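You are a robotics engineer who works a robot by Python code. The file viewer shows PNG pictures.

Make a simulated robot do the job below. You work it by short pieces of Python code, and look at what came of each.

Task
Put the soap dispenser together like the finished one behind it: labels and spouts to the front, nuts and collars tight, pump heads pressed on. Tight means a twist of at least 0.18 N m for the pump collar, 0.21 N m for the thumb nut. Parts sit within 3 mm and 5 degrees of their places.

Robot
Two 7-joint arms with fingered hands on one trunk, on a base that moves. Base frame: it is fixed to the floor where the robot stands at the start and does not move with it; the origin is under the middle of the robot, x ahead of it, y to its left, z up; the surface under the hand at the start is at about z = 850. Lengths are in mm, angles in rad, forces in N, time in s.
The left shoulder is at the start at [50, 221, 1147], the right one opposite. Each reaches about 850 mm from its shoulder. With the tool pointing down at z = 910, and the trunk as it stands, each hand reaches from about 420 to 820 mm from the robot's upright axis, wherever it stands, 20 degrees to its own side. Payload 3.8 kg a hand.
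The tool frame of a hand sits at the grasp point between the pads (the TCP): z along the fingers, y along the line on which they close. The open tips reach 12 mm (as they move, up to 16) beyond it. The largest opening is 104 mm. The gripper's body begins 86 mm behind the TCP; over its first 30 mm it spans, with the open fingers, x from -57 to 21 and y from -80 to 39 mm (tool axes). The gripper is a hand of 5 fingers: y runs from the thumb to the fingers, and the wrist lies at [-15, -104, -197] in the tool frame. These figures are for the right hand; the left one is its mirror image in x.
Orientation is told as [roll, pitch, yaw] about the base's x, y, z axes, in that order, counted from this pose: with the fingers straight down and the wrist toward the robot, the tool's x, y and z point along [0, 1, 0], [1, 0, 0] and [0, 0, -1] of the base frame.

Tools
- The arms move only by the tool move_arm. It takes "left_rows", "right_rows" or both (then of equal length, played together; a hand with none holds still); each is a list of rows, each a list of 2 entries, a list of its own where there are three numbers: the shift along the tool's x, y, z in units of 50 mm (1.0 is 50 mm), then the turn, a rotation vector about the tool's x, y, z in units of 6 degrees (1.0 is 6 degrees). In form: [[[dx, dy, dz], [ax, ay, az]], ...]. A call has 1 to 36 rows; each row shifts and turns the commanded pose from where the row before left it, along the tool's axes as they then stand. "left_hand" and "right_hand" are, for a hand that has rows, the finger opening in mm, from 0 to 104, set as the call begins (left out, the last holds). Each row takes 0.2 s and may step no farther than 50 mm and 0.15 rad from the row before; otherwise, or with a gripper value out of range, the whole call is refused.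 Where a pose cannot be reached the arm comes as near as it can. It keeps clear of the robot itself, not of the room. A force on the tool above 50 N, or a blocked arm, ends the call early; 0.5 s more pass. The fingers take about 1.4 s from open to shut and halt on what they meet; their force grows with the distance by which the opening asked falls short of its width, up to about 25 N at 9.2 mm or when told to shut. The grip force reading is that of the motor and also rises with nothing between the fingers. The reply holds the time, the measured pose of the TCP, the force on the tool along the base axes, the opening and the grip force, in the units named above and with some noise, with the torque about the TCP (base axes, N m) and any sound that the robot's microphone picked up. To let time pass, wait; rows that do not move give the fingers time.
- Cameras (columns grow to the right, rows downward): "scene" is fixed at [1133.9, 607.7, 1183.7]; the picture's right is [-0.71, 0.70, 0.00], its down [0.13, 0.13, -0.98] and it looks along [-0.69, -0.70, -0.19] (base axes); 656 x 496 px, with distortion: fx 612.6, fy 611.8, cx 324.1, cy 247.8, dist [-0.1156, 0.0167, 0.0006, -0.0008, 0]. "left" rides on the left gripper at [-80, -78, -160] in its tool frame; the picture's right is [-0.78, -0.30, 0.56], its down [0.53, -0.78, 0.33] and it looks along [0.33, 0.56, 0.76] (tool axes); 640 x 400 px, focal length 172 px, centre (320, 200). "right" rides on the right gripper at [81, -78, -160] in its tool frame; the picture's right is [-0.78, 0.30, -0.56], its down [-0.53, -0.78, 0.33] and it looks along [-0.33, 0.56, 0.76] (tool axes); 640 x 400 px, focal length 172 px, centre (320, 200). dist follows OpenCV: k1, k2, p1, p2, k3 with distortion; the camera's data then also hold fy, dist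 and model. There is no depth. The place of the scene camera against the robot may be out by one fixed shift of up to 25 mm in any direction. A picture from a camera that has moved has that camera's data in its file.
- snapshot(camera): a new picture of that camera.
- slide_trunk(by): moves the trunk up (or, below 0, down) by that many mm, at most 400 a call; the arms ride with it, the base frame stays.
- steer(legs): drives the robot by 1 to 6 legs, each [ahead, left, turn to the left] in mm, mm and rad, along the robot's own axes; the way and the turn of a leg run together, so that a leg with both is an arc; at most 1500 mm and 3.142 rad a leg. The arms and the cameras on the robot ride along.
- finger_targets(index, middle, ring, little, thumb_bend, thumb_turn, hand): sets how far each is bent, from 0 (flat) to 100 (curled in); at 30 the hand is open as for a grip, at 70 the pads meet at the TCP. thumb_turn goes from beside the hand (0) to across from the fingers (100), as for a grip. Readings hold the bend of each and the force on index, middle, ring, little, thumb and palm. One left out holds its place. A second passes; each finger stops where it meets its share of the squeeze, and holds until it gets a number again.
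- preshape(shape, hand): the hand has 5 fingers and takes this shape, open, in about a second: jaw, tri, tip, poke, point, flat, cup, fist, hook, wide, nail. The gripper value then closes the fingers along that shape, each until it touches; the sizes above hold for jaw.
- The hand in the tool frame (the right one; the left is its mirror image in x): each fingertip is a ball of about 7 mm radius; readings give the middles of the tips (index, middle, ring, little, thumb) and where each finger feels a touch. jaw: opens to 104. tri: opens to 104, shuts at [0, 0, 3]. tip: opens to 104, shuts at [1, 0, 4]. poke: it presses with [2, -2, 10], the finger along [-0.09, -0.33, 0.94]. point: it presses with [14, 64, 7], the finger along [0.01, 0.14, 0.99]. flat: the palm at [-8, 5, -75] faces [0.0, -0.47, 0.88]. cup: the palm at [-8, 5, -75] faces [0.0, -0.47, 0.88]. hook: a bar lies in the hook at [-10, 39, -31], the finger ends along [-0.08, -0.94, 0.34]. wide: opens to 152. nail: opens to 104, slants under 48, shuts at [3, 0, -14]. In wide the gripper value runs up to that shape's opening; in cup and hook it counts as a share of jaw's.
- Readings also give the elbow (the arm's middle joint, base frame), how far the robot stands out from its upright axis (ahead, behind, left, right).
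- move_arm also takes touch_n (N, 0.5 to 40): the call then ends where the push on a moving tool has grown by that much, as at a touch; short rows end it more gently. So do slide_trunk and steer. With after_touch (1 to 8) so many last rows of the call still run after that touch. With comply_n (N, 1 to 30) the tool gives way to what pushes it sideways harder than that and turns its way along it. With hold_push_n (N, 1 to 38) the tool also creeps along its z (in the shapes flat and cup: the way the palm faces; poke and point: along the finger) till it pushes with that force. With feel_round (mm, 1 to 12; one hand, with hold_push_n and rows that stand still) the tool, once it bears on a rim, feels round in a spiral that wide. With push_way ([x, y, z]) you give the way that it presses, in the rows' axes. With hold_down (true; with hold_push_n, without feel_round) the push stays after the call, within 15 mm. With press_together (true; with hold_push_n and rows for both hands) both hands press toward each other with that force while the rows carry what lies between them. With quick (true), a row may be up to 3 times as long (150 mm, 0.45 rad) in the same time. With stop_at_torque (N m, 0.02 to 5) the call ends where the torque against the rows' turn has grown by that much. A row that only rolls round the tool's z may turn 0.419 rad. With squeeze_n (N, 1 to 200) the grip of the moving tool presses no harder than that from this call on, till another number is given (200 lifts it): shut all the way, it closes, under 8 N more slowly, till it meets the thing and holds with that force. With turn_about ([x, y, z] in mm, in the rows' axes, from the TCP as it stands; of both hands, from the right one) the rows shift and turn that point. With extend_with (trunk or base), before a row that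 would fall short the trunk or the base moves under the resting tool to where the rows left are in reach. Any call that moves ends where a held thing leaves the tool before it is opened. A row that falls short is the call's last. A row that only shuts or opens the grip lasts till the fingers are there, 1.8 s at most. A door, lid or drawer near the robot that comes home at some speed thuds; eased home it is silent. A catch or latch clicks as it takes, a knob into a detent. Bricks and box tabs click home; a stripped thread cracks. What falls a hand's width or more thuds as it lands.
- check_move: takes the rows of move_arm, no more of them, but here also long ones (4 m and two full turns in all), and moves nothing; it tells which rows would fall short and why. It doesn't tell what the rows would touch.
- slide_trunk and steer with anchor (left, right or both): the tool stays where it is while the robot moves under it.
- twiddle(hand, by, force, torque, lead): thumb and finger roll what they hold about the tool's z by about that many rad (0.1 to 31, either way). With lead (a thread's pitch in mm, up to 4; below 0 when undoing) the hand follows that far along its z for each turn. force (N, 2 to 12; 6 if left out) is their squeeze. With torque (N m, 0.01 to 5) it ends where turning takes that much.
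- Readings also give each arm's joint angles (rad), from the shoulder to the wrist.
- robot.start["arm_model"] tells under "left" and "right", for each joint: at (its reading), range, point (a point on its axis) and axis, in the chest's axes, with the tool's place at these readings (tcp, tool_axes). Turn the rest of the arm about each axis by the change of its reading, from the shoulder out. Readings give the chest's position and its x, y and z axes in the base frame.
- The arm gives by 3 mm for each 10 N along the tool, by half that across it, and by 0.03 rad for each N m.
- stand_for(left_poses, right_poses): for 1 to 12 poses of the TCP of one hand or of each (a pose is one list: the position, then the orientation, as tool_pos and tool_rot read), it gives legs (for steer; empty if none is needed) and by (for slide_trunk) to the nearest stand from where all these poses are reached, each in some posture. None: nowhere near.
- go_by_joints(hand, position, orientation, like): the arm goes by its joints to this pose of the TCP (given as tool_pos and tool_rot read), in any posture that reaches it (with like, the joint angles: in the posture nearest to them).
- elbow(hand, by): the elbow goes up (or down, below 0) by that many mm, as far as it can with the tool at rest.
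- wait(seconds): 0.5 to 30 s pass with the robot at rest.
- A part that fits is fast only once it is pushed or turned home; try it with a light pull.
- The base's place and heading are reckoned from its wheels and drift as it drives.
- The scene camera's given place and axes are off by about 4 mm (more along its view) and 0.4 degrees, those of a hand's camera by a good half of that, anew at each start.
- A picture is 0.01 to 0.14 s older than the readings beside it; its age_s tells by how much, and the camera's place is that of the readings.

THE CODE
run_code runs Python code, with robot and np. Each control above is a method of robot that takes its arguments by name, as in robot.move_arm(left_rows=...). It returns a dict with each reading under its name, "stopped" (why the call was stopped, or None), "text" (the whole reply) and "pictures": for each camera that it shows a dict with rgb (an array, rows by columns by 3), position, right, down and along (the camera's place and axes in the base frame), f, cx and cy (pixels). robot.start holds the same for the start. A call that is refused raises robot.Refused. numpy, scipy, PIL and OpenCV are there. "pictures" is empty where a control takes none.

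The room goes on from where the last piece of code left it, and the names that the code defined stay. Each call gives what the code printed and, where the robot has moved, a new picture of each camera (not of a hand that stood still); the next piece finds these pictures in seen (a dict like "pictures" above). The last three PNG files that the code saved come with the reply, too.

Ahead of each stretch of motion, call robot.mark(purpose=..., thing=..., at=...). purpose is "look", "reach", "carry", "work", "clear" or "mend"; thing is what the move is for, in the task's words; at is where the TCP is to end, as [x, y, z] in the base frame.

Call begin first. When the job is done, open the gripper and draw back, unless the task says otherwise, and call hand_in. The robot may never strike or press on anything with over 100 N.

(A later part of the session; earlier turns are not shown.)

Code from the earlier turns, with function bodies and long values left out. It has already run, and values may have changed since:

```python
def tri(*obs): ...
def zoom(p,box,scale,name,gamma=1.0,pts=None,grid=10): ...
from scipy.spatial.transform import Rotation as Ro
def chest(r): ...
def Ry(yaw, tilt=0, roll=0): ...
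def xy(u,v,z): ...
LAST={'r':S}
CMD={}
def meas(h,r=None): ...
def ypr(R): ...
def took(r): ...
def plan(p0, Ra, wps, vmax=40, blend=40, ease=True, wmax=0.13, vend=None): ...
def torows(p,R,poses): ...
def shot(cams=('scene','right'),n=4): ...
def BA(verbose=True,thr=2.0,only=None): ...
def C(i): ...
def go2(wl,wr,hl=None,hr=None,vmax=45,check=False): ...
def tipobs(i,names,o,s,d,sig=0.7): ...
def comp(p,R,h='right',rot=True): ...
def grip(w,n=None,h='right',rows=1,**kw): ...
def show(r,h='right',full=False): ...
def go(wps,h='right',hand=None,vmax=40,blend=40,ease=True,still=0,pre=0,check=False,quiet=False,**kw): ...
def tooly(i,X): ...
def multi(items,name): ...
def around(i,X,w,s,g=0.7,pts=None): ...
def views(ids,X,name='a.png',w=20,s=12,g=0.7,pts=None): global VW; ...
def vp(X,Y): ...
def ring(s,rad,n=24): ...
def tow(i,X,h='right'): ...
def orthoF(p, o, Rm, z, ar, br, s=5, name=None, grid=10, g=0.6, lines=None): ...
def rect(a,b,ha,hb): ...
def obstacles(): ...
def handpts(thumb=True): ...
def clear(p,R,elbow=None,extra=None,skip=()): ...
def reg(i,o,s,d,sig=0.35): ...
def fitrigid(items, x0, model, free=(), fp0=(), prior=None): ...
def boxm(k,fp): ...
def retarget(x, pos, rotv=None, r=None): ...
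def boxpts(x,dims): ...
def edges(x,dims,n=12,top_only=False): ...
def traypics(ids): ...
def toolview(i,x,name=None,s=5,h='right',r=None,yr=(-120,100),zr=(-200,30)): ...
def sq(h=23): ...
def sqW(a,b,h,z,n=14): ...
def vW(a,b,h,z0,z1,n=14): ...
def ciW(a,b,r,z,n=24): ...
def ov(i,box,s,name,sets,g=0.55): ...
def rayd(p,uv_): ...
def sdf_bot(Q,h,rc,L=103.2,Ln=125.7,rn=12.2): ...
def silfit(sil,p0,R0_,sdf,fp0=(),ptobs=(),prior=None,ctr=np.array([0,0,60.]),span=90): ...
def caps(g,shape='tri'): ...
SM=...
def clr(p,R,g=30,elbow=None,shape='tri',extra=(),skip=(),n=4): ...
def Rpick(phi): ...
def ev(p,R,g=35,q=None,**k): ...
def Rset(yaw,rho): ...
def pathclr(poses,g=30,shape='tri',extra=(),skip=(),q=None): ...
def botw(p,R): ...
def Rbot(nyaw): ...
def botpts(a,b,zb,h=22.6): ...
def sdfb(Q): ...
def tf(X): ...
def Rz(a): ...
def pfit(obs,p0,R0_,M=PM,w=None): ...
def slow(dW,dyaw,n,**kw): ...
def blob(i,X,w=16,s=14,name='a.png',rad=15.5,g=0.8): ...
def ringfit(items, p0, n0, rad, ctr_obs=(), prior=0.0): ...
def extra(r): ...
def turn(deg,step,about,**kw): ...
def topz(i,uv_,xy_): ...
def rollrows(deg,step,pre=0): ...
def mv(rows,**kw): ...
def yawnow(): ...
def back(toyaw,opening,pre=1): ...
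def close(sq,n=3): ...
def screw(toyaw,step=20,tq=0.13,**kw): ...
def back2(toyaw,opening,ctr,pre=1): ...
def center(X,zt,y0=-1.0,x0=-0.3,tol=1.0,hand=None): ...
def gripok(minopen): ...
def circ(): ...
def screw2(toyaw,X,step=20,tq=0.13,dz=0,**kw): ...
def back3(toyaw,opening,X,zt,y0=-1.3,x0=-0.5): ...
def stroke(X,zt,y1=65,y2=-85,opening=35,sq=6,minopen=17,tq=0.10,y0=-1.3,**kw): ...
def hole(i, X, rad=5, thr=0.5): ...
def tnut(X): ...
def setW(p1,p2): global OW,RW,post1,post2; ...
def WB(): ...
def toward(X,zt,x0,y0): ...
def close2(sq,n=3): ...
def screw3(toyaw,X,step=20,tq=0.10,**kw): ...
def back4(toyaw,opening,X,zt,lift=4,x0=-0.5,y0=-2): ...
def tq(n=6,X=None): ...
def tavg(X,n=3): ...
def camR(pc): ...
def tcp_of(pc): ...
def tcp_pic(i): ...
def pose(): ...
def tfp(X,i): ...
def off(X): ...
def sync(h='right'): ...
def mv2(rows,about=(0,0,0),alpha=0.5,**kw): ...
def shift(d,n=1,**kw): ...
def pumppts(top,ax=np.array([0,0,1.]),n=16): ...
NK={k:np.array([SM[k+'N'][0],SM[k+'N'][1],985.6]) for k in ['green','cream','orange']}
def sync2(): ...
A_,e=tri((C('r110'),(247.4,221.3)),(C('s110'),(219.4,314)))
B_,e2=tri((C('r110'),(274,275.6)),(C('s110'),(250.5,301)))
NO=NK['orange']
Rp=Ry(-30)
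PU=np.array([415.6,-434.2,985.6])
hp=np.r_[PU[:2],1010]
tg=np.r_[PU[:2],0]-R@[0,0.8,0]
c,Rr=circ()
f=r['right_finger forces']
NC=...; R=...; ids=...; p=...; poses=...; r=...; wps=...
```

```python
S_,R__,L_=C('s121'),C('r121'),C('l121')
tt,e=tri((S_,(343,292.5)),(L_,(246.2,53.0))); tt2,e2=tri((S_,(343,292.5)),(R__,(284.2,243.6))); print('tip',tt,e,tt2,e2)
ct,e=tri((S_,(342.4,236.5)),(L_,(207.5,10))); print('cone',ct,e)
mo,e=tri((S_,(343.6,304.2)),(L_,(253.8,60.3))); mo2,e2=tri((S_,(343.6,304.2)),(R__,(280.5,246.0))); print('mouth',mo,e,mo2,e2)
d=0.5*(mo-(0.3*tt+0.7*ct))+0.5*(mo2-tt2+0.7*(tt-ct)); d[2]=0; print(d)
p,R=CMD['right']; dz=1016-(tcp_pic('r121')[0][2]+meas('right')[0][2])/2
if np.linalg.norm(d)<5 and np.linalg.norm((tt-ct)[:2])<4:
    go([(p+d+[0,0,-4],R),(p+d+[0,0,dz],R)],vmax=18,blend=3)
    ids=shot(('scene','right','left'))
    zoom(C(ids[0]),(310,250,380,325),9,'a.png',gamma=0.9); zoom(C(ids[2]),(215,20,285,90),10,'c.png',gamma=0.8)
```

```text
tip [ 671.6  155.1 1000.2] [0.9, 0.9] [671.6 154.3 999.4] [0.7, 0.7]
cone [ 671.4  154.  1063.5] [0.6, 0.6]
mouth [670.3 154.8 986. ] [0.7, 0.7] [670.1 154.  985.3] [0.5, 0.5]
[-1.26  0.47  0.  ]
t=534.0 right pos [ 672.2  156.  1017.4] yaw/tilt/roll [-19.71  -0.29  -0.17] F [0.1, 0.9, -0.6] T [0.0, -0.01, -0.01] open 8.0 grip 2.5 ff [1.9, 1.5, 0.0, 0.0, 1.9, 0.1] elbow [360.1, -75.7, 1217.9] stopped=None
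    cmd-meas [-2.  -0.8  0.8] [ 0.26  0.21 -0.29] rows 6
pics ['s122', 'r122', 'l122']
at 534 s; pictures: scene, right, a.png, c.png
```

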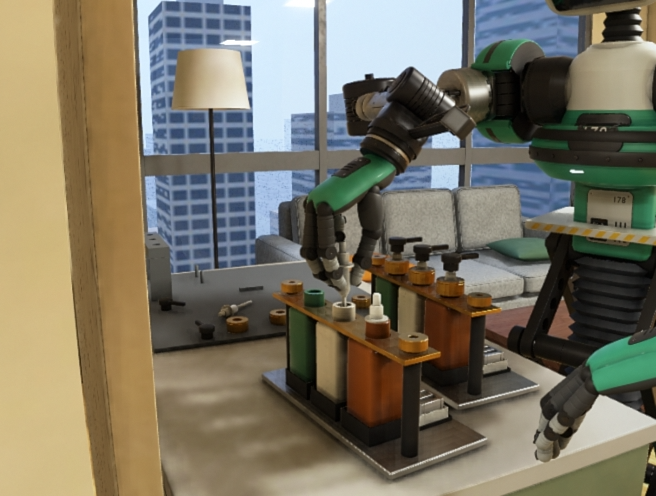

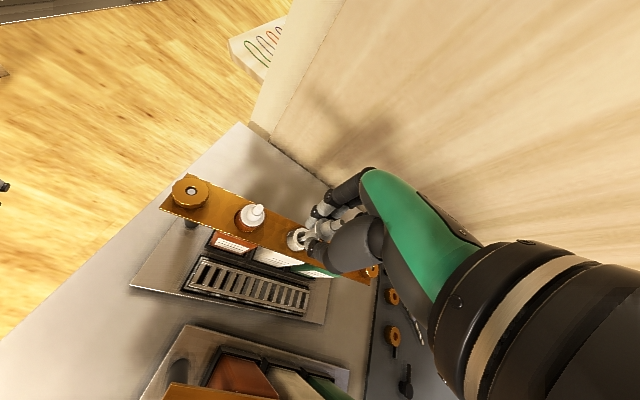

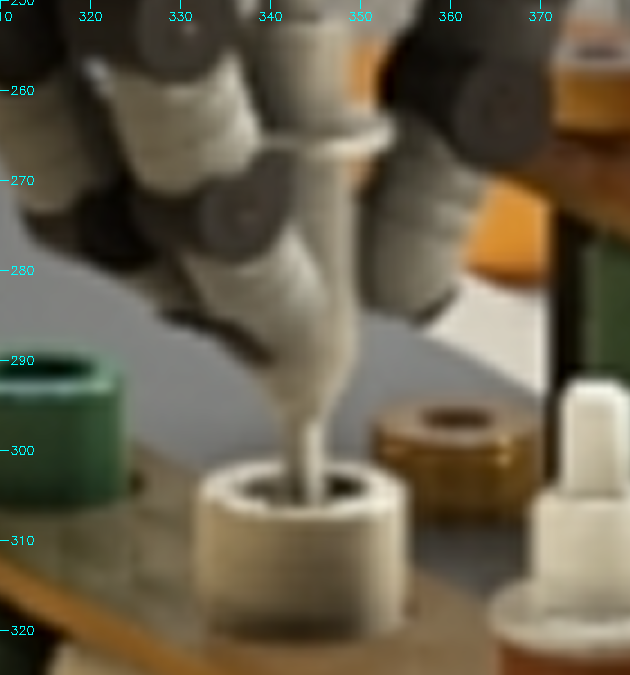

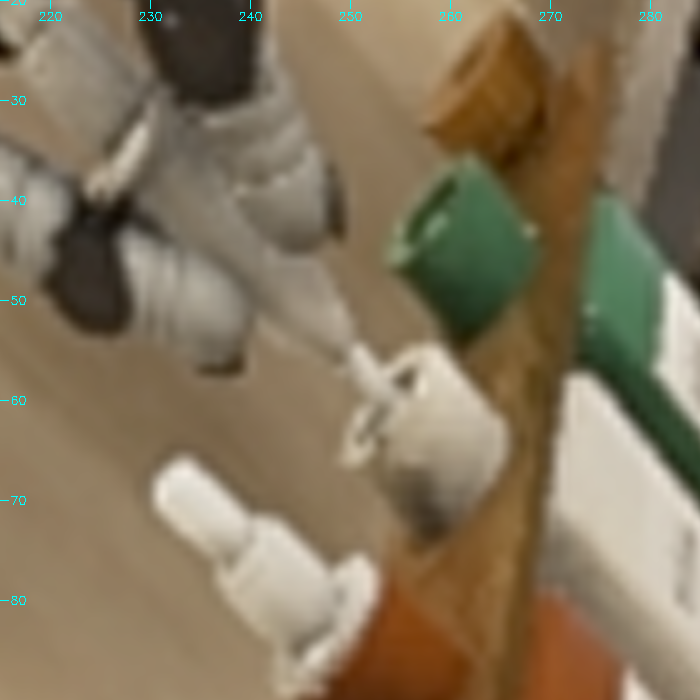

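```python
p,R=CMD['right']
r=go([(p+[0,0,-19],R)],vmax=8,touch_n=2.5)
print(pose()[0],r['right_finger forces'])
if not r['stopped'] or pose()[0][2]<1002:
    grip(36,rows=3)
ids=shot(('scene','right','left'))
zoom(C(ids[0]),(310,255,390,335),8,'a.png',gamma=0.9)
```

```text
t=535.4 right pos [671.7 155.  998.4] yaw/tilt/roll [-19.77  -0.4   -0.23] F [0.2, 0.3, 0.1] T [-0.01, 0.04, -0.01] open 8.0 grip 2.2 ff [1.9, 1.7, 0.0, 0.0, 2.0, 0.1] elbow [358.8, -76.2, 1206.5] stopped=None
    cmd-meas [-1.5  0.2  0.8] [ 0.35  0.3  -0.23] rows 5
[670.13 156.49 998.9 ] [1.9, 1.7, 0.0, 0.0, 2.0, 0.1]
t=537.1 right pos [670.8 155.4 998.6] yaw/tilt/roll [-19.65  -0.52  -0.23] F [-0.5, 0.5, 0.4] T [-0.03, 0.02, 0.02] open 36.5 grip 0.1 ff [0.1, 0.0, 0.0, 0.1, 0.0, 0.0] elbow [358.4, -82.5, 1206.7] stopped=None
    {'right_mean force': [-0.23, 0.1, 0.22]}
    tips [[9.0, 24.9, 4.5], [-7.7, 24.6, 4.0], [-24.7, -7.2, -55.8], [-37.1, -8.0, -61.1], [-0.1, -25.5, 3.4]] q [1.463, 0.393, -1.508, 1.37, 0.787, -1.401, 1.384] chest [40.9, 228.3, 1252.2]
pics ['s123', 'r123', 'l123']
at 537 s; pictures: scene, right, a.png
```

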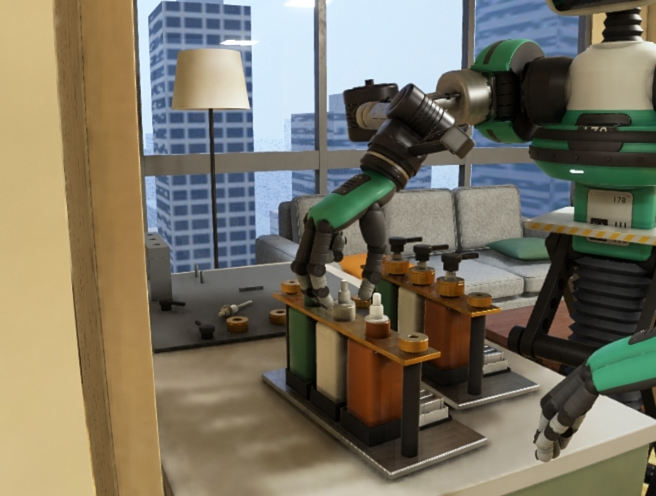

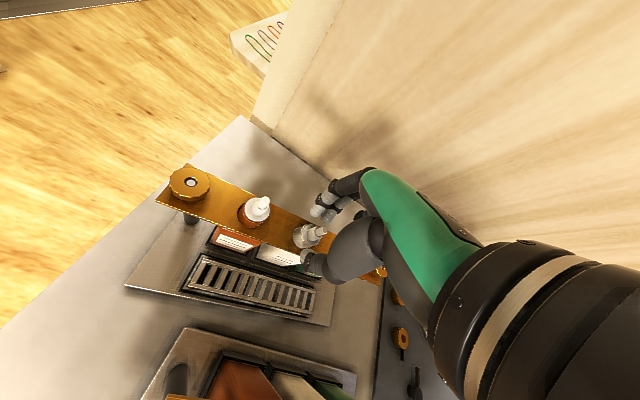

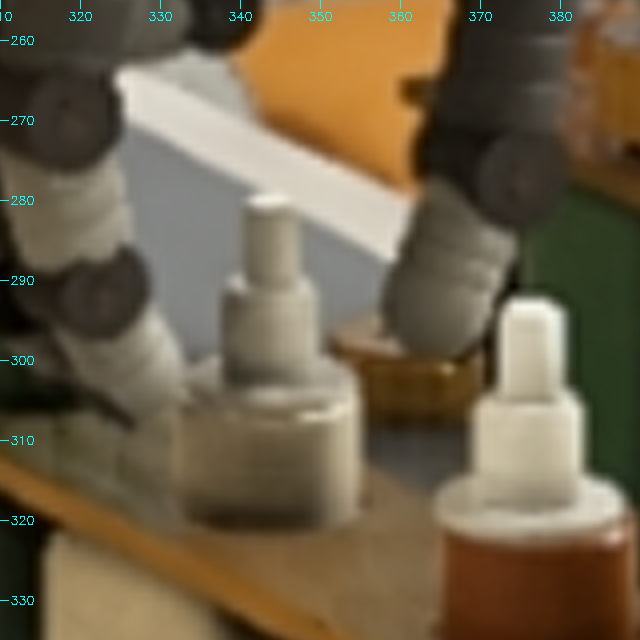

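```python
SM['creamP']=(NC[0],NC[1],7,1014); SM['headA_s']=(644.4,-195,17,875)
ch=chest(LAST['r']); q0=np.array(LAST['r']['right_joint angles'])
ax=(B_-A_)/np.linalg.norm(B_-A_); G=A_+17*ax; print(G)
for al in [0,15,25,35,45]:
    R=Ry(-62,0,-al); p=G-R@[0.3,0,3.3]
    q,e=ev(p,R,22,shape='tip'); print('pick',al,e,q.round(2))
NG=NK['green']
for al in [0,10,20,30,45]:
    for yw in [-10,-25,-40,-60,-80]:
        for z in [1000,1025]:
            R=Ry(yw,0,90-al); p=np.r_[NG[:2],z]-R@[0.3,0,3.3]
            q,e=ev(p,R,20,shape='tip',skip=('greenN','green')); print(al,yw,z,e[0],e[3:5],e[6],e[7])
```

```text
[ 571.77 -225.47  871.55]
pick 0 (0.0, 0.01, 'mg', 0.67, 5, 'elb', array([ 207., -241., 1158.]), [('mat', 4), ('colA', 19), ('colB', 41), ('headA_s', 53)]) [ 0.91  1.1  -1.16  1.54  0.61 -1.33  1.65]
pick 15 (0.0, 0.01, 'mg', 0.51, 5, 'elb', array([ 258., -213., 1171.]), [('mat', 4), ('colA', 17), ('colB', 42), ('headA_s', 53)]) [ 1.18  0.95 -1.46  1.34  0.71 -1.5   1.53]
pick 25 (0.0, 0.01, 'mg', 0.43, 5, 'elb', array([ 288., -185., 1174.]), [('mat', 4), ('colA', 13), ('colB', 43), ('headA_s', 51)]) [ 1.27  0.81 -1.58  1.17  0.76 -1.58  1.43]
pick 35 (0.1, 0.01, 'mg', 0.36, 5, 'elb', array([ 315., -149., 1168.]), [('mat', 4), ('colA', 9), ('colB', 44), ('headA_s', 45)]) [ 1.29  0.66 -1.65  0.95  0.78 -1.65  1.3 ]
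pick 45 (0.1, 0.01, 'mg', 0.31, 5, 'elb', array([ 334.,  -98., 1148.]), [('mat', 3), ('colA', 6), ('headA_s', 37), ('headA', 42)]) [ 1.24  0.47 -1.58  0.64  0.66 -1.69  1.11]
0 -10 1000 0.0 (0.97, 6) [ 250. -204. 1137.] [('post1', -19), ('cream', 45), ('creamN', 49), ('creamP', 52)]
0 -10 1025 0.0 (0.96, 6) [ 248. -212. 1151.] [('post1', -13), ('creamP', 54), ('creamN', 60), ('mnut', 64)]
0 -25 1000 0.0 (0.94, 3) [ 191. -190. 1064.] [('post1', -18), ('mplate', 1), ('mnut', 4), ('cream', 43)]
0 -25 1025 0.0 (0.88, 3) [ 183. -188. 1057.] [('post1', -13), ('mnut', 9), ('mplate', 14), ('mcollar', 49)]
0 -40 1000 0.0 (0.64, 1) [124. -55. 967.] [('mnut', -47), ('mplate', -32), ('post1', -24), ('mcollar', -3)]
0 -40 1025 0.0 (0.64, 1) [127. -57. 968.] [('mnut', -24), ('post1', -15), ('mplate', -8), ('mcollar', 1)]
0 -60 1000 0.2 (0.3, 1) [105.  39. 960.] [('mspout', -48), ('mcollar', -45), ('mhead', -41), ('mplate', -26)]
0 -60 1025 0.1 (0.36, 1) [110.  25. 959.] [('mspout', -48), ('mhead', -41), ('mcollar', -20), ('post1', -5)]
0 -80 1000 0.1 (0.04, 6) [152.  -0. 966.] [('mhead', -47), ('mcollar', -45), ('mspout', -36), ('mplate', -23)]
0 -80 1025 0.1 (0.12, 6) [154.   2. 966.] [('mhead', -47), ('mspout', -36), ('mcollar', -20), ('mplate', 2)]
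10 -10 1000 0.0 (0.97, 2) [ 251. -215. 1164.] [('post1', -16), ('cream', 45), ('creamN', 48), ('creamP', 52)]
10 -10 1025 0.0 (0.93, 2) [ 249. -222. 1179.] [('post1', -4), ('creamP', 53), ('creamN', 60), ('cream', 65)]
10 -25 1000 0.0 (0.85, 3) [ 168. -160. 1026.] [('post1', -24), ('mnut', 13), ('mplate', 21), ('cream', 43)]
10 -25 1025 0.0 (0.79, 3) [ 166. -151. 1019.] [('post1', -5), ('mnut', 29), ('mplate', 40), ('creamP', 51)]
10 -40 1000 0.0 (0.69, 1) [130. -70. 972.] [('post1', -20), ('mnut', -14), ('mplate', 1), ('mhead', 4)]
10 -40 1025 0.0 (0.66, 3) [136. -74. 974.] [('post1', -5), ('mhead', 8), ('mnut', 8), ('mspout', 21)]
10 -60 1000 0.1 (0.55, 1) [125. -28. 962.] [('mspout', -46), ('mhead', -41), ('mcollar', -17), ('post1', -3)]
10 -60 1025 0.0 (0.5, 1) [126. -14. 961.] [('mspout', -26), ('mhead', -23), ('post1', 0), ('mcollar', 7)]
10 -80 1000 0.1 (0.35, 6) [155.   4. 967.] [('mhead', -47), ('mspout', -36), ('mcollar', -20), ('mplate', 1)]
10 -80 1025 0.1 (0.42, 6) [161.   3. 968.] [('mhead', -26), ('mspout', -22), ('mcollar', 5), ('post1', 20)]
20 -10 1000 0.1 (0.79, 2) [ 257. -221. 1196.] [('post1', -15), ('cream', 45), ('creamN', 48), ('creamP', 52)]
20 -10 1025 0.1 (0.72, 2) [ 255. -225. 1213.] [('post1', 7), ('creamP', 53), ('creamN', 59), ('cream', 65)]
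20 -25 1000 0.0 (0.78, 3) [ 172. -152. 1022.] [('post1', -18), ('mnut', 34), ('cream', 43), ('mplate', 46)]
20 -25 1025 0.0 (0.74, 3) [ 174. -146. 1018.] [('post1', 6), ('creamP', 51), ('mnut', 52), ('creamN', 57)]
20 -40 1000 0.0 (0.66, 3) [147. -94. 983.] [('post1', -15), ('mhead', 8), ('mnut', 16), ('mspout', 21)]
20 -40 1025 0.0 (0.61, 3) [152. -88. 982.] [('post1', 6), ('mhead', 25), ('mspout', 36), ('mnut', 37)]
20 -60 1000 0.0 (0.6, 1) [144. -41. 968.] [('mspout', -19), ('mhead', -18), ('post1', 0), ('mcollar', 10)]
20 -60 1025 0.0 (0.58, 3) [150. -37. 969.] [('mspout', 2), ('mhead', 5), ('post1', 10), ('mcollar', 34)]
20 -80 1000 0.0 (0.47, 1) [170.   2. 971.] [('mhead', -24), ('mspout', -16), ('mcollar', 4), ('post1', 11)]
20 -80 1025 0.0 (0.47, 1) [178.   2. 974.] [('mhead', 0), ('mspout', 5), ('post1', 27), ('mcollar', 29)]
30 -10 1000 0.0 (0.92, 3) [ 218. -197. 1091.] [('post1', -7), ('cream', 44), ('creamN', 48), ('creamP', 52)]
30 -10 1025 0.1 (0.89, 3) [ 222. -206. 1108.] [('post1', 18), ('creamP', 53), ('creamN', 59), ('cream', 65)]
30 -25 1000 0.1 (0.74, 3) [ 193. -179. 1054.] [('post1', -7), ('cream', 42), ('creamN', 46), ('creamP', 50)]
30 -25 1025 0.0 (0.7, 3) [ 201. -192. 1072.] [('post1', 17), ('creamP', 51), ('creamN', 57), ('cream', 63)]
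30 -40 1000 0.2 (0.63, 3) [ 181. -143. 1019.] [('post1', -8), ('mhead', 25), ('mspout', 37), ('cream', 39)]
30 -40 1025 0.2 (0.59, 3) [ 189. -149. 1027.] [('post1', 17), ('mhead', 46), ('creamP', 46), ('creamN', 53)]
30 -60 1000 0.0 (0.61, 3) [168. -45. 975.] [('post1', 5), ('mspout', 5), ('mhead', 10), ('creamN', 34)]
30 -60 1025 0.2 (0.57, 3) [185. -65. 986.] [('post1', 21), ('mspout', 26), ('mhead', 33), ('creamP', 39)]
30 -80 1000 0.0 (0.46, 1) [192.   3. 979.] [('mhead', 1), ('mspout', 8), ('post1', 13), ('mcollar', 28)]
30 -80 1025 0.0 (0.46, 1) [201.   4. 983.] [('mspout', 23), ('mhead', 24), ('creamP', 34), ('post1', 34)]
45 -10 1000 0.0 (0.86, 3) [ 237. -197. 1109.] [('post1', 10), ('cream', 44), ('creamN', 47), ('creamP', 51)]
45 -10 1025 0.0 (0.84, 3) [ 242. -206. 1130.] [('post1', 35), ('creamP', 53), ('creamN', 59), ('cream', 64)]
45 -25 1000 0.1 (0.72, 3) [ 229. -191. 1093.] [('post1', 9), ('cream', 42), ('creamN', 46), ('creamP', 50)]
45 -25 1025 0.0 (0.69, 3) [ 235. -197. 1106.] [('post1', 34), ('creamP', 51), ('creamN', 57), ('cream', 63)]
45 -40 1000 0.0 (0.64, 3) [ 225. -155. 1053.] [('post1', 9), ('cream', 39), ('creamN', 41), ('creamP', 45)]
45 -40 1025 0.1 (0.62, 3) [ 232. -155. 1058.] [('post1', 34), ('creamP', 46), ('creamN', 53), ('cream', 60)]
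45 -60 1000 0.0 (0.63, 1) [213. -46. 994.] [('post1', 15), ('mspout', 29), ('creamN', 34), ('cream', 35)]
45 -60 1025 0.0 (0.57, 5) [223. -45. 999.] [('post1', 37), ('creamP', 39), ('mspout', 44), ('creamN', 48)]
45 -80 1000 0.1 (0.43, 1) [229.  14. 997.] [('post1', 16), ('mspout', 22), ('creamN', 29), ('creamP', 32)]
45 -80 1025 0.1 (0.38, 5) [ 237.   17. 1003.] [('mspout', 33), ('creamP', 34), ('post1', 39), ('creamN', 44)]
at 537 s; pictures: none, as the robot has not moved
```

```python
G=A_+42*ax; Rk=Ry(-62,0,-45); pk=G-Rk@[0.2,0,3.4]; print(G,pk)
q,e=ev(pk,Rk,24,shape='tip',n=6); print(e)
sync2(); p,R=CMD['right']; p1=p+[0,-10,60]
wps=[(np.array([600,-90,1050.]),Ry(-45,0,-15)),(pk+[0,0,70],Rk),(pk+[0,0,27],Rk)]
poses=plan(p1,R,wps,42,[70,30]); pathclr(poses,30,shape='tip')
rows=torows(p,R,plan(p,R,[(p1,R)],42)+poses); print(len(rows),robot.check_move(right_rows=rows)['text'].split('\nright fingertips')[0])
```

```text
[ 549.82 -237.19  869.12] [ 551.82 -236.12  871.67]
(0.1, 0.01, 'mg', 0.29, 5, 'elb', array([ 321., -133., 1159.]), [('mat', 1), ('colA', 20), ('colB', 35), ('headA_s', 41), ('headA', 53), ('headB', 65)])
margin 0.22 [('mat', 28), ('colA', 39), ('colB', 42), ('creamP', 43), ('post1', 57), ('greenN', 61), ('creamN', 65)]
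18 every row is in reach
at 537 s; pictures: scene
```

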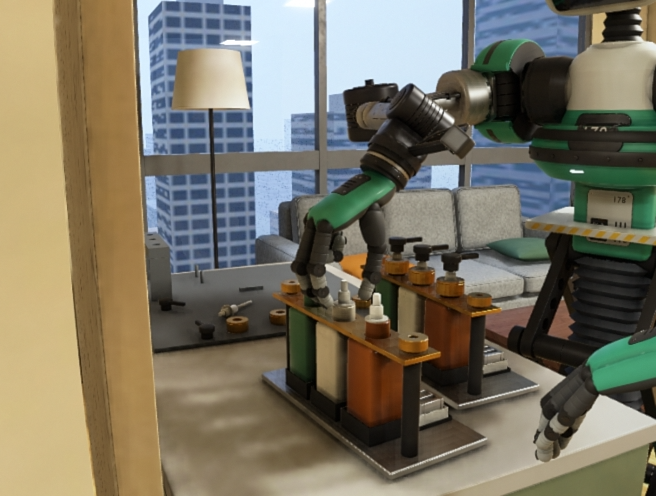

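```python
robot.mark(purpose='mend',thing='pump',at=[float(v) for v in pk])
go([(p1,R)],vmax=40)
took(robot.preshape(shape='tip',hand='right'))
go(wps,hand=32,vmax=42,blend=[70,30])
ids=shot()
ov(ids[1],(240,170,360,290),8,'b.png',[pumppts(A_,-ax)],g=0.8); ov(ids[0],(195,275,275,335),11,'a.png',[pumppts(A_,-ax)],g=0.8); print(tfp(G,ids[1]),LAST['r']['right_fingertips'])
```

```text
t=538.5 right pos [ 669.9  146.3 1056.9] yaw/tilt/roll [-19.88  -0.4   -0.17] F [-0.2, -0.3, 0.0] T [0.02, -0.02, 0.03] open 36.5 grip 0.0 ff [0.1, 0.0, 0.0, 0.0, 0.0, 0.0] elbow [358.4, -83.8, 1235.5] stopped=None
    cmd-meas [ 0.2 -1.   1.9] [-0.05  0.05  0.09] rows 4
t=542.7 right pos [ 548.6 -236.9  898.4] yaw/tilt/roll [-62.05   0.17 -45.15] F [0.0, 1.3, 0.2] T [-0.01, 0.01, 0.0] open 32.4 grip 0.1 ff [0.0, 0.1, 0.0, 0.1, 0.0, 0.0] elbow [316.7, -149.5, 1175.3] stopped=None
    cmd-meas [3.2 0.8 0.3] [-0.08 -0.21  0.05] rows 14
pics ['s124', 'r124']
[21.7  1.3 20. ] [[-0.1, 23.0, 4.3], [-9.6, -4.0, -46.5], [-24.7, -7.2, -55.8], [-36.5, -8.0, -62.1], [0.1, -24.1, 3.7]]
at 543 s; pictures: scene, right, b.png, a.png
```

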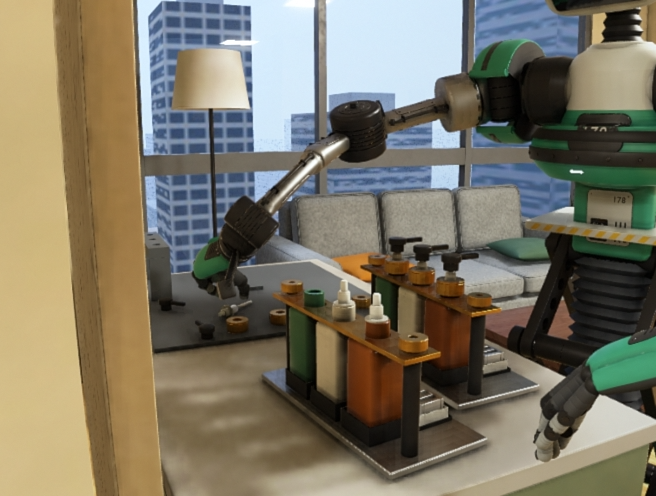

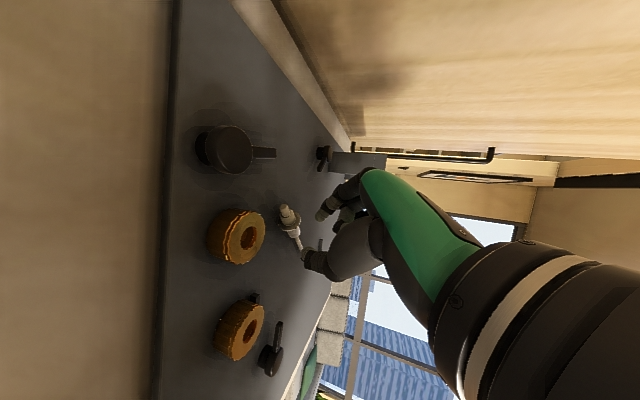

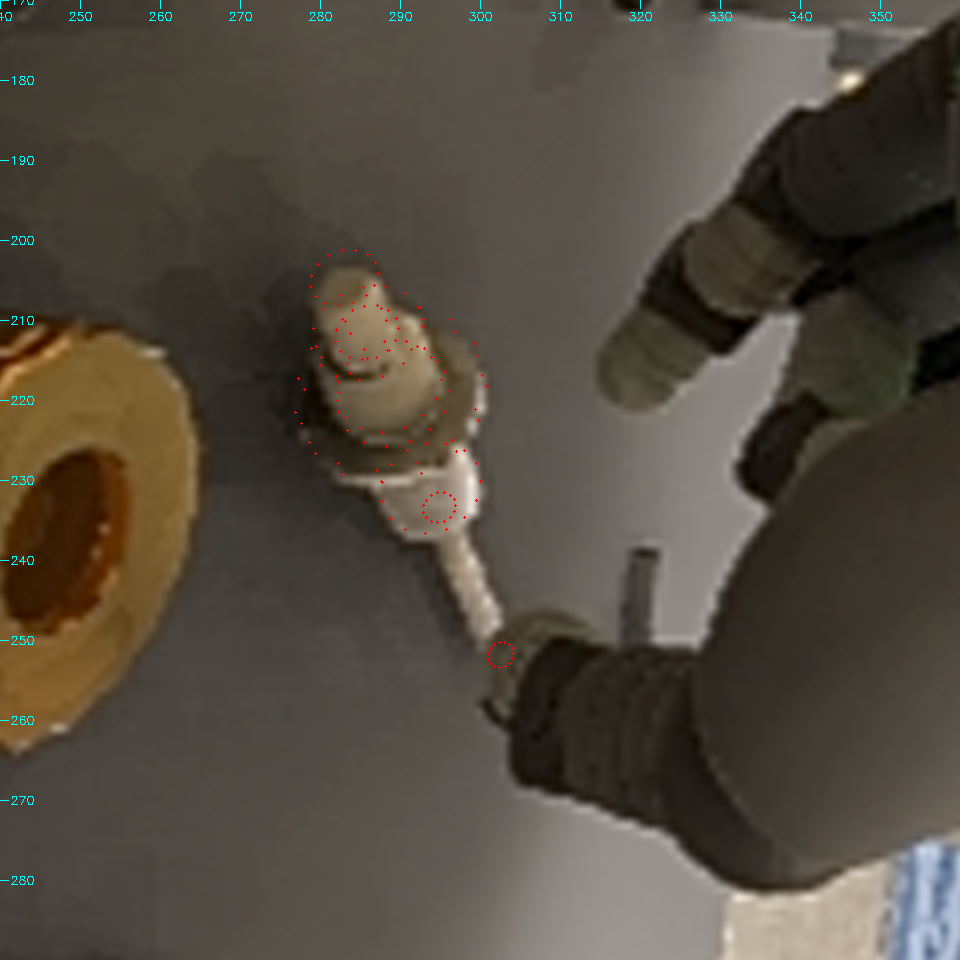

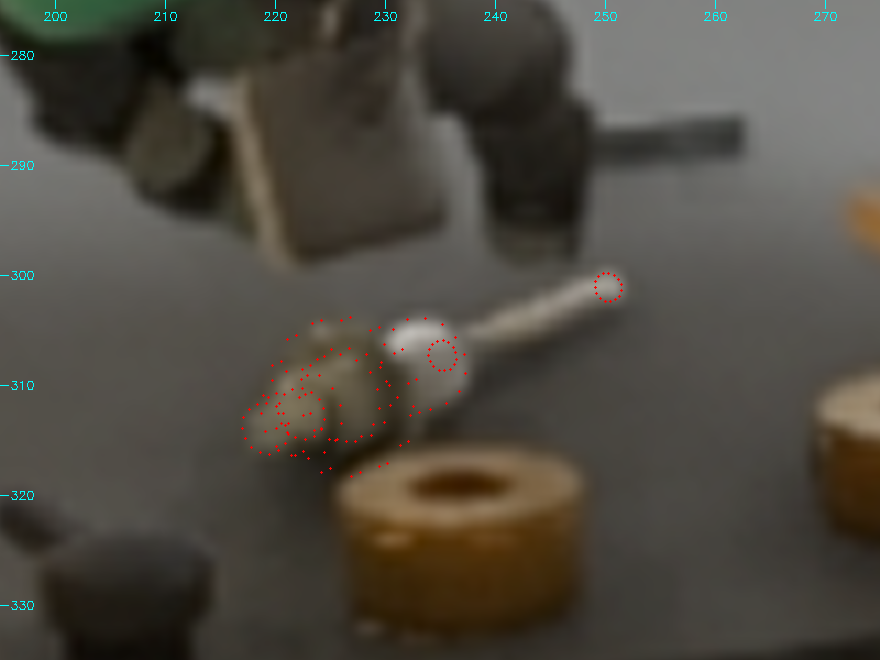

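```python
p,R=CMD['right']; d=R@np.array([21.7,0.6,16.1]); print(d)
r=go([(p+[d[0],d[1],-8],R),(p+d,R)],vmax=12,blend=4,touch_n=3)
ids=shot()
ov(ids[1],(275,180,355,270),10,'b.png',[pumppts(A_,-ax)],g=0.7); ov(ids[0],(195,280,275,340),11,'a.png',[pumppts(A_,-ax)],g=0.7); print(tfp(G,ids[1]),LAST['r']['right_fingertips'],tcp_pic(ids[1])[0])
```

```text
[  3.78   1.33 -26.73]
t=544.3 right pos [ 555.4 -234.3  870.9] yaw/tilt/roll [-62.05   0.17 -45.15] F [0.7, -0.5, -0.1] T [-0.01, -0.03, -0.01] open 32.4 grip 0.0 ff [0.0, 0.0, 0.1, 0.1, 0.0, 0.0] elbow [325.9, -129.2, 1159.3] stopped=None
    cmd-meas [ 0.2 -0.5  1. ] [-0.08 -0.21  0.05] rows 5
pics ['s125', 'r125']
[-2.1 -0.5  5.3] [[-0.1, 23.0, 4.3], [-9.6, -4.0, -46.5], [-24.7, -7.2, -55.8], [-36.5, -8.0, -62.1], [0.1, -24.1, 3.7]] [ 554.69 -235.19  871.43]
at 544 s; pictures: scene, right, b.png, a.png
```

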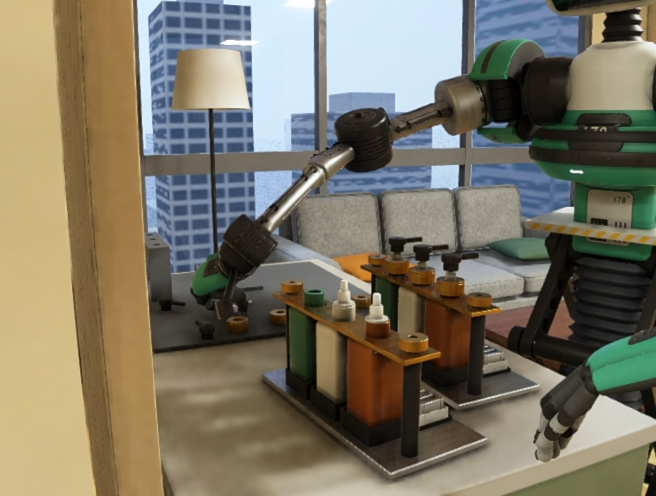

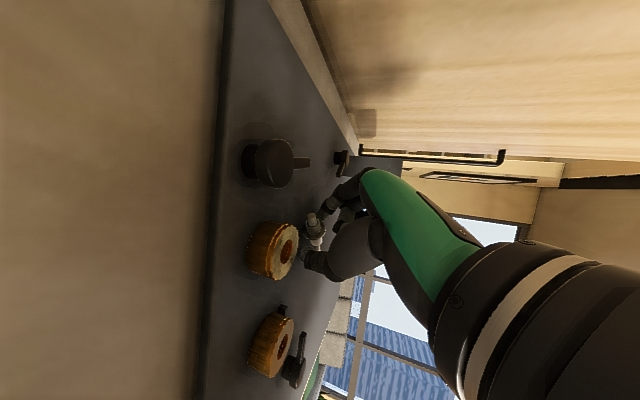

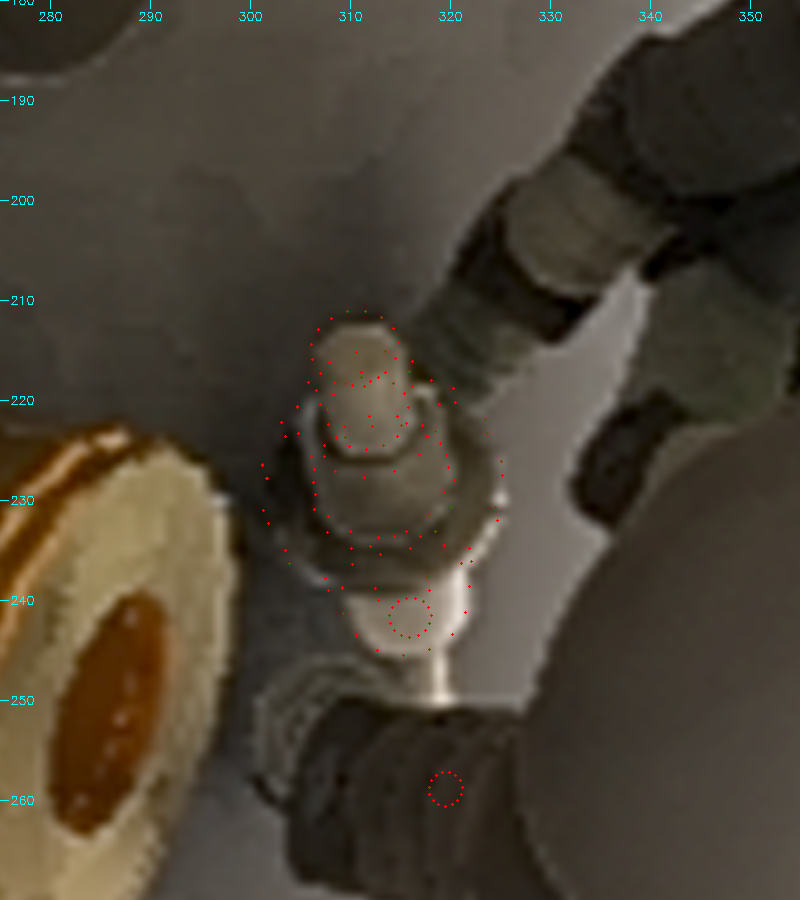

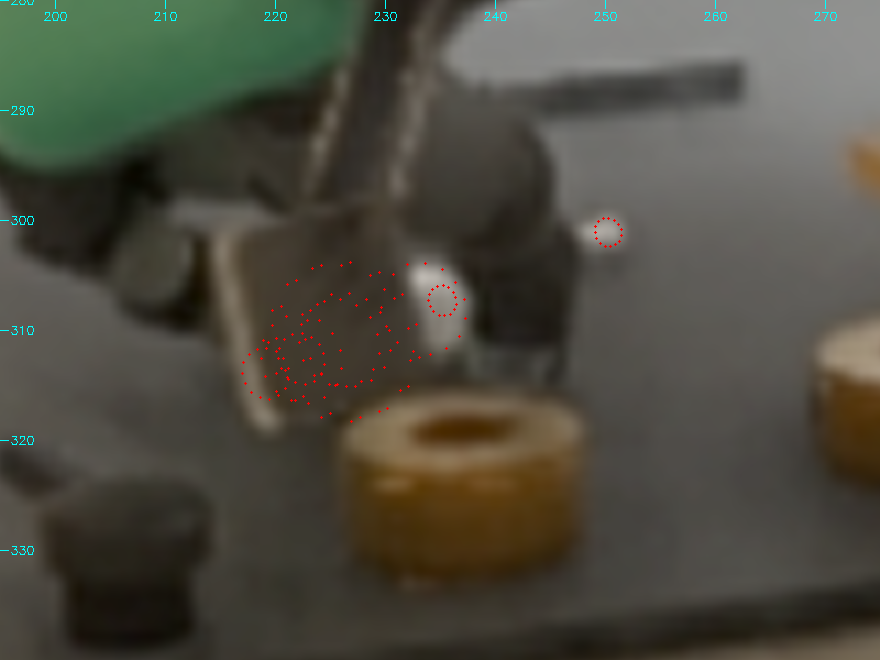

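```python
r=grip(10,8,rows=4); f=r['right_finger forces']
if min(f[0],f[4])>0.8:
    p,R=CMD['right']; r=go([(p+[0,0,16],R)],vmax=8); print(r['right_fingertips'],r.get('right_touch'))
ids=shot(); dP=np.array([0,0,16.])
ov(ids[1],(275,180,355,270),10,'b.png',[pumppts(A_+dP,-ax)],g=0.7); ov(ids[0],(195,270,275,330),11,'a.png',[pumppts(A_+dP,-ax)],g=0.7)
```

```text
t=546.8 right pos [ 555.4 -234.3  871.1] yaw/tilt/roll [-62.05   0.11 -44.92] F [0.2, -1.0, 0.3] T [0.0, 0.01, -0.03] open 11.2 grip 3.0 ff [2.7, 0.0, 0.0, 0.0, 2.7, 0.0] elbow [324.9, -130.5, 1161.2] stopped=None
    {'right_mean force': [0.17, -0.04, 0.25], 'right_touch': [[0.2, 6.3, 1.7], None, None, None, [1.1, -8.0, 3.3]]}
    tips [[1.3, 10.7, 4.2], [-8.5, -2.3, -56.6], [-25.5, -5.2, -62.3], [-35.3, -6.5, -68.7], [-0.3, -14.0, 2.8]] q [1.288, 0.578, -1.73, 0.819, 0.791, -1.703, 1.197] chest [41.0, 228.2, 1252.1]
t=548.1 right pos [ 555.4 -234.   886.7] yaw/tilt/roll [-62.05   0.11 -44.92] F [-0.3, -0.6, -0.4] T [0.02, 0.0, 0.0] open 12.3 grip 2.9 ff [1.2, 0.1, 0.0, 0.1, 1.2, 0.0] elbow [319.8, -137.3, 1166.7] stopped=None
    cmd-meas [ 0.2 -0.8  1.2] [-0.14  0.02  0.05] rows 4
[[1.1, 12.1, 3.9], [-8.1, -2.7, -51.2], [-24.9, -7.1, -60.0], [-35.0, -8.4, -65.0], [-0.3, -14.0, 2.8]] [[0.5, 6.3, 2.6], None, None, None, [1.2, -7.6, 2.7]]
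pics ['s126', 'r126']
at 548 s; pictures: scene, right, b.png, a.png
```

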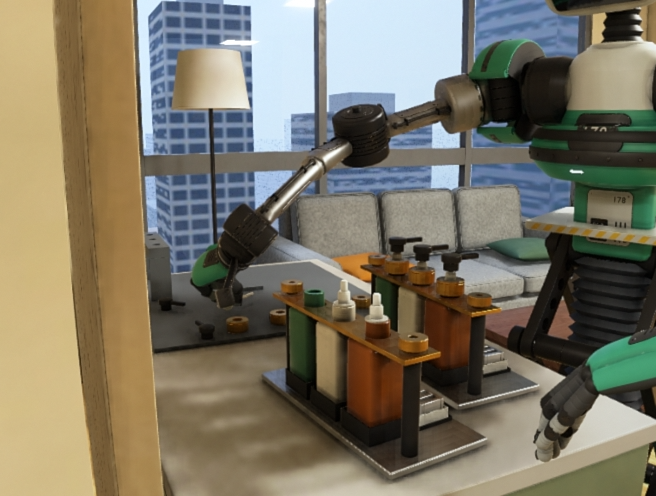

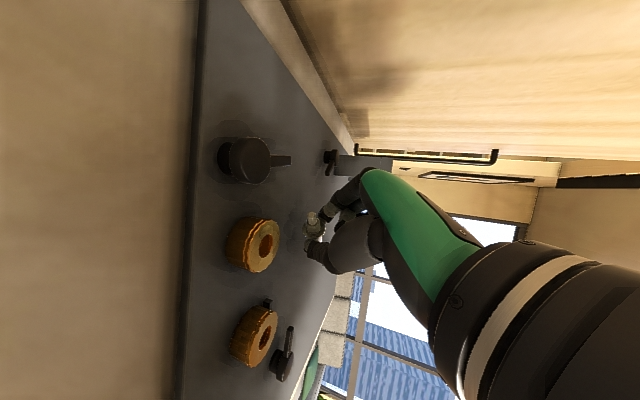

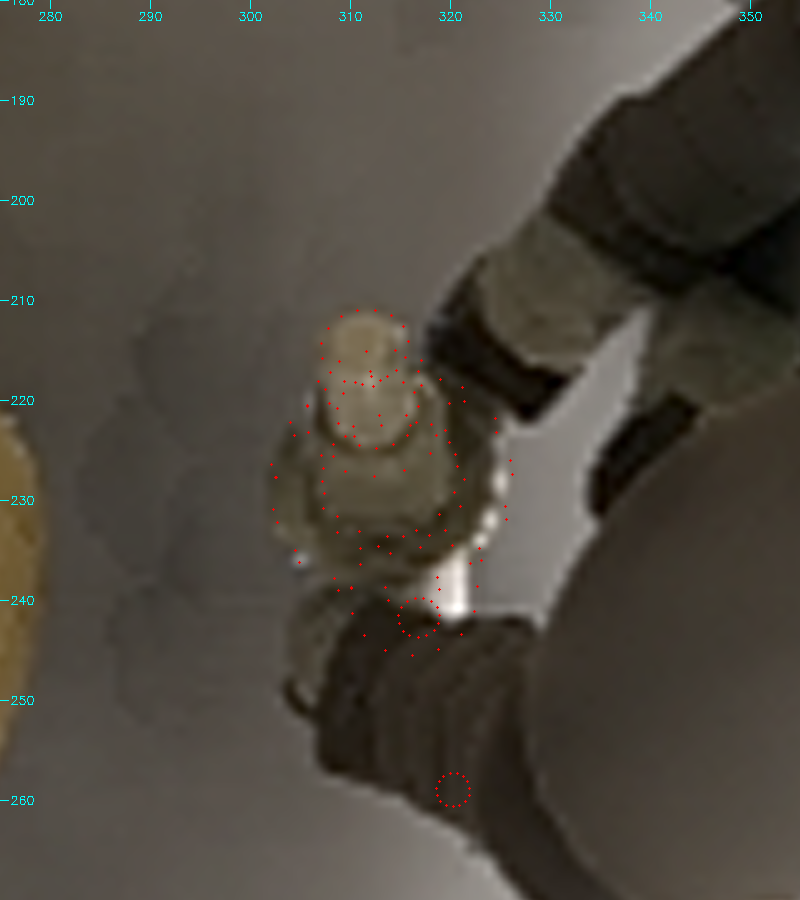

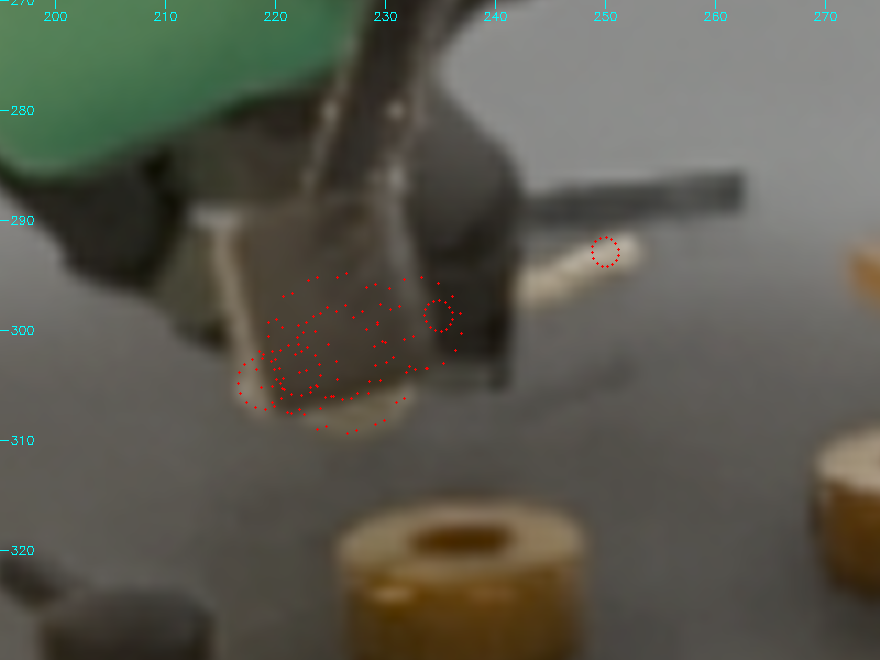

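```python
r=grip(6.8,3.5,rows=2)
sync2(); p,R=CMD['right']
tdir=R.T@ax; print('tube dir in tool',tdir)
def aim(R,tdir):
    v=R@tdir; w=np.cross(v,[0,0,-1.]); s=np.linalg.norm(w); return Ro.from_rotvec(w/s*np.arctan2(s,v@[0,0,-1.])).as_matrix()@R
R2=aim(Ry(-25,0,40),tdir); print(ypr(R2))
PIN=np.array([0.6,-0.7,3.2]); h2=np.r_[NG[:2],985.6+88+14]-R2@PIN
wps=[(p+[0,0,60],R),(np.array([575,-140,1060.]),Ry(-45,0,0)),(h2+[-15,-45,25],R2),(h2,R2)]
ex=[(tuple(PIN-40*tdir),tuple(PIN+88*tdir),5)]
poses=go(wps,blend=[35,60,22],vmax=30,check=True); pathclr(poses,14,shape='tip',extra=ex)
```

```text
t=548.9 right pos [ 555.4 -233.9  886.5] yaw/tilt/roll [-62.05   0.11 -44.92] F [0.0, -0.4, -0.7] T [0.03, 0.0, -0.01] open 9.9 grip 3.6 ff [3.3, 0.0, 0.0, 0.1, 3.1, 0.0] elbow [322.3, -137.4, 1167.2] stopped=None
    {'right_mean force': [-0.04, -0.16, 0.19], 'right_touch': [[0.7, 5.4, 3.2], None, None, None, [1.0, -8.0, 2.3]]}
    tips [[1.1, 10.0, 3.2], [-7.4, -3.4, -54.4], [-24.7, -5.1, -62.4], [-36.8, -6.9, -69.1], [-0.3, -14.0, 2.8]] q [1.312, 0.613, -1.723, 0.881, 0.787, -1.74, 1.196] chest [41.0, 228.2, 1252.1]
tube dir in tool [-0.64  0.    0.77]
[-25.     0.02  39.42]
19 every row is in reach
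margin 0.21 [('greenN', 9), ('mat', 23), ('post1', 27), ('green', 32), ('colA', 34), ('headA_s', 45), ('cream', 46)]
at 549 s; pictures: scene
```

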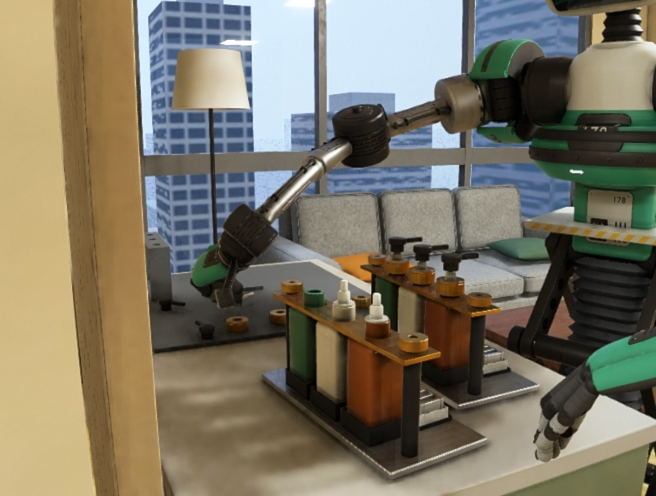

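```python
robot.mark(purpose='carry',thing='pump',at=[float(NG[0]),float(NG[1]),1000.])
r=go(wps,blend=[35,60,22],vmax=30); print(r['right_fingertips'],r.get('right_touch'))
ids=shot(('scene','right','left'))
zoom(C(ids[0]),(275,170,355,315),7,'a.png',gamma=0.9); zoom(C(ids[1]),(285,190,365,290),9,'b.png',gamma=0.9); zoom(C(ids[2]),(190,0,285,80),9,'c.png',gamma=0.8)
```

```text
t=553.1 right pos [ 656.    87.9 1090.3] yaw/tilt/roll [-25.32  -0.06  39.19] F [-0.1, -0.5, -0.4] T [-0.01, -0.01, -0.02] open 9.6 grip 3.3 ff [3.2, 0.1, 0.0, 0.0, 3.1, 0.0] elbow [265.8, -217.7, 1220.2] stopped=None
    cmd-meas [ 0.  -0.5 -0.6] [ 0.24 -0.03  0.32] rows 19
[[1.1, 10.0, 3.2], [-7.4, -3.4, -54.4], [-24.7, -5.1, -62.4], [-36.8, -6.9, -69.1], [-0.3, -14.0, 2.8]] [[0.4, 6.2, 2.8], None, None, None, [1.2, -8.1, 1.7]]
pics ['s127', 'r127', 'l127']
at 553 s; pictures: scene, right, a.png, b.png, c.png
```

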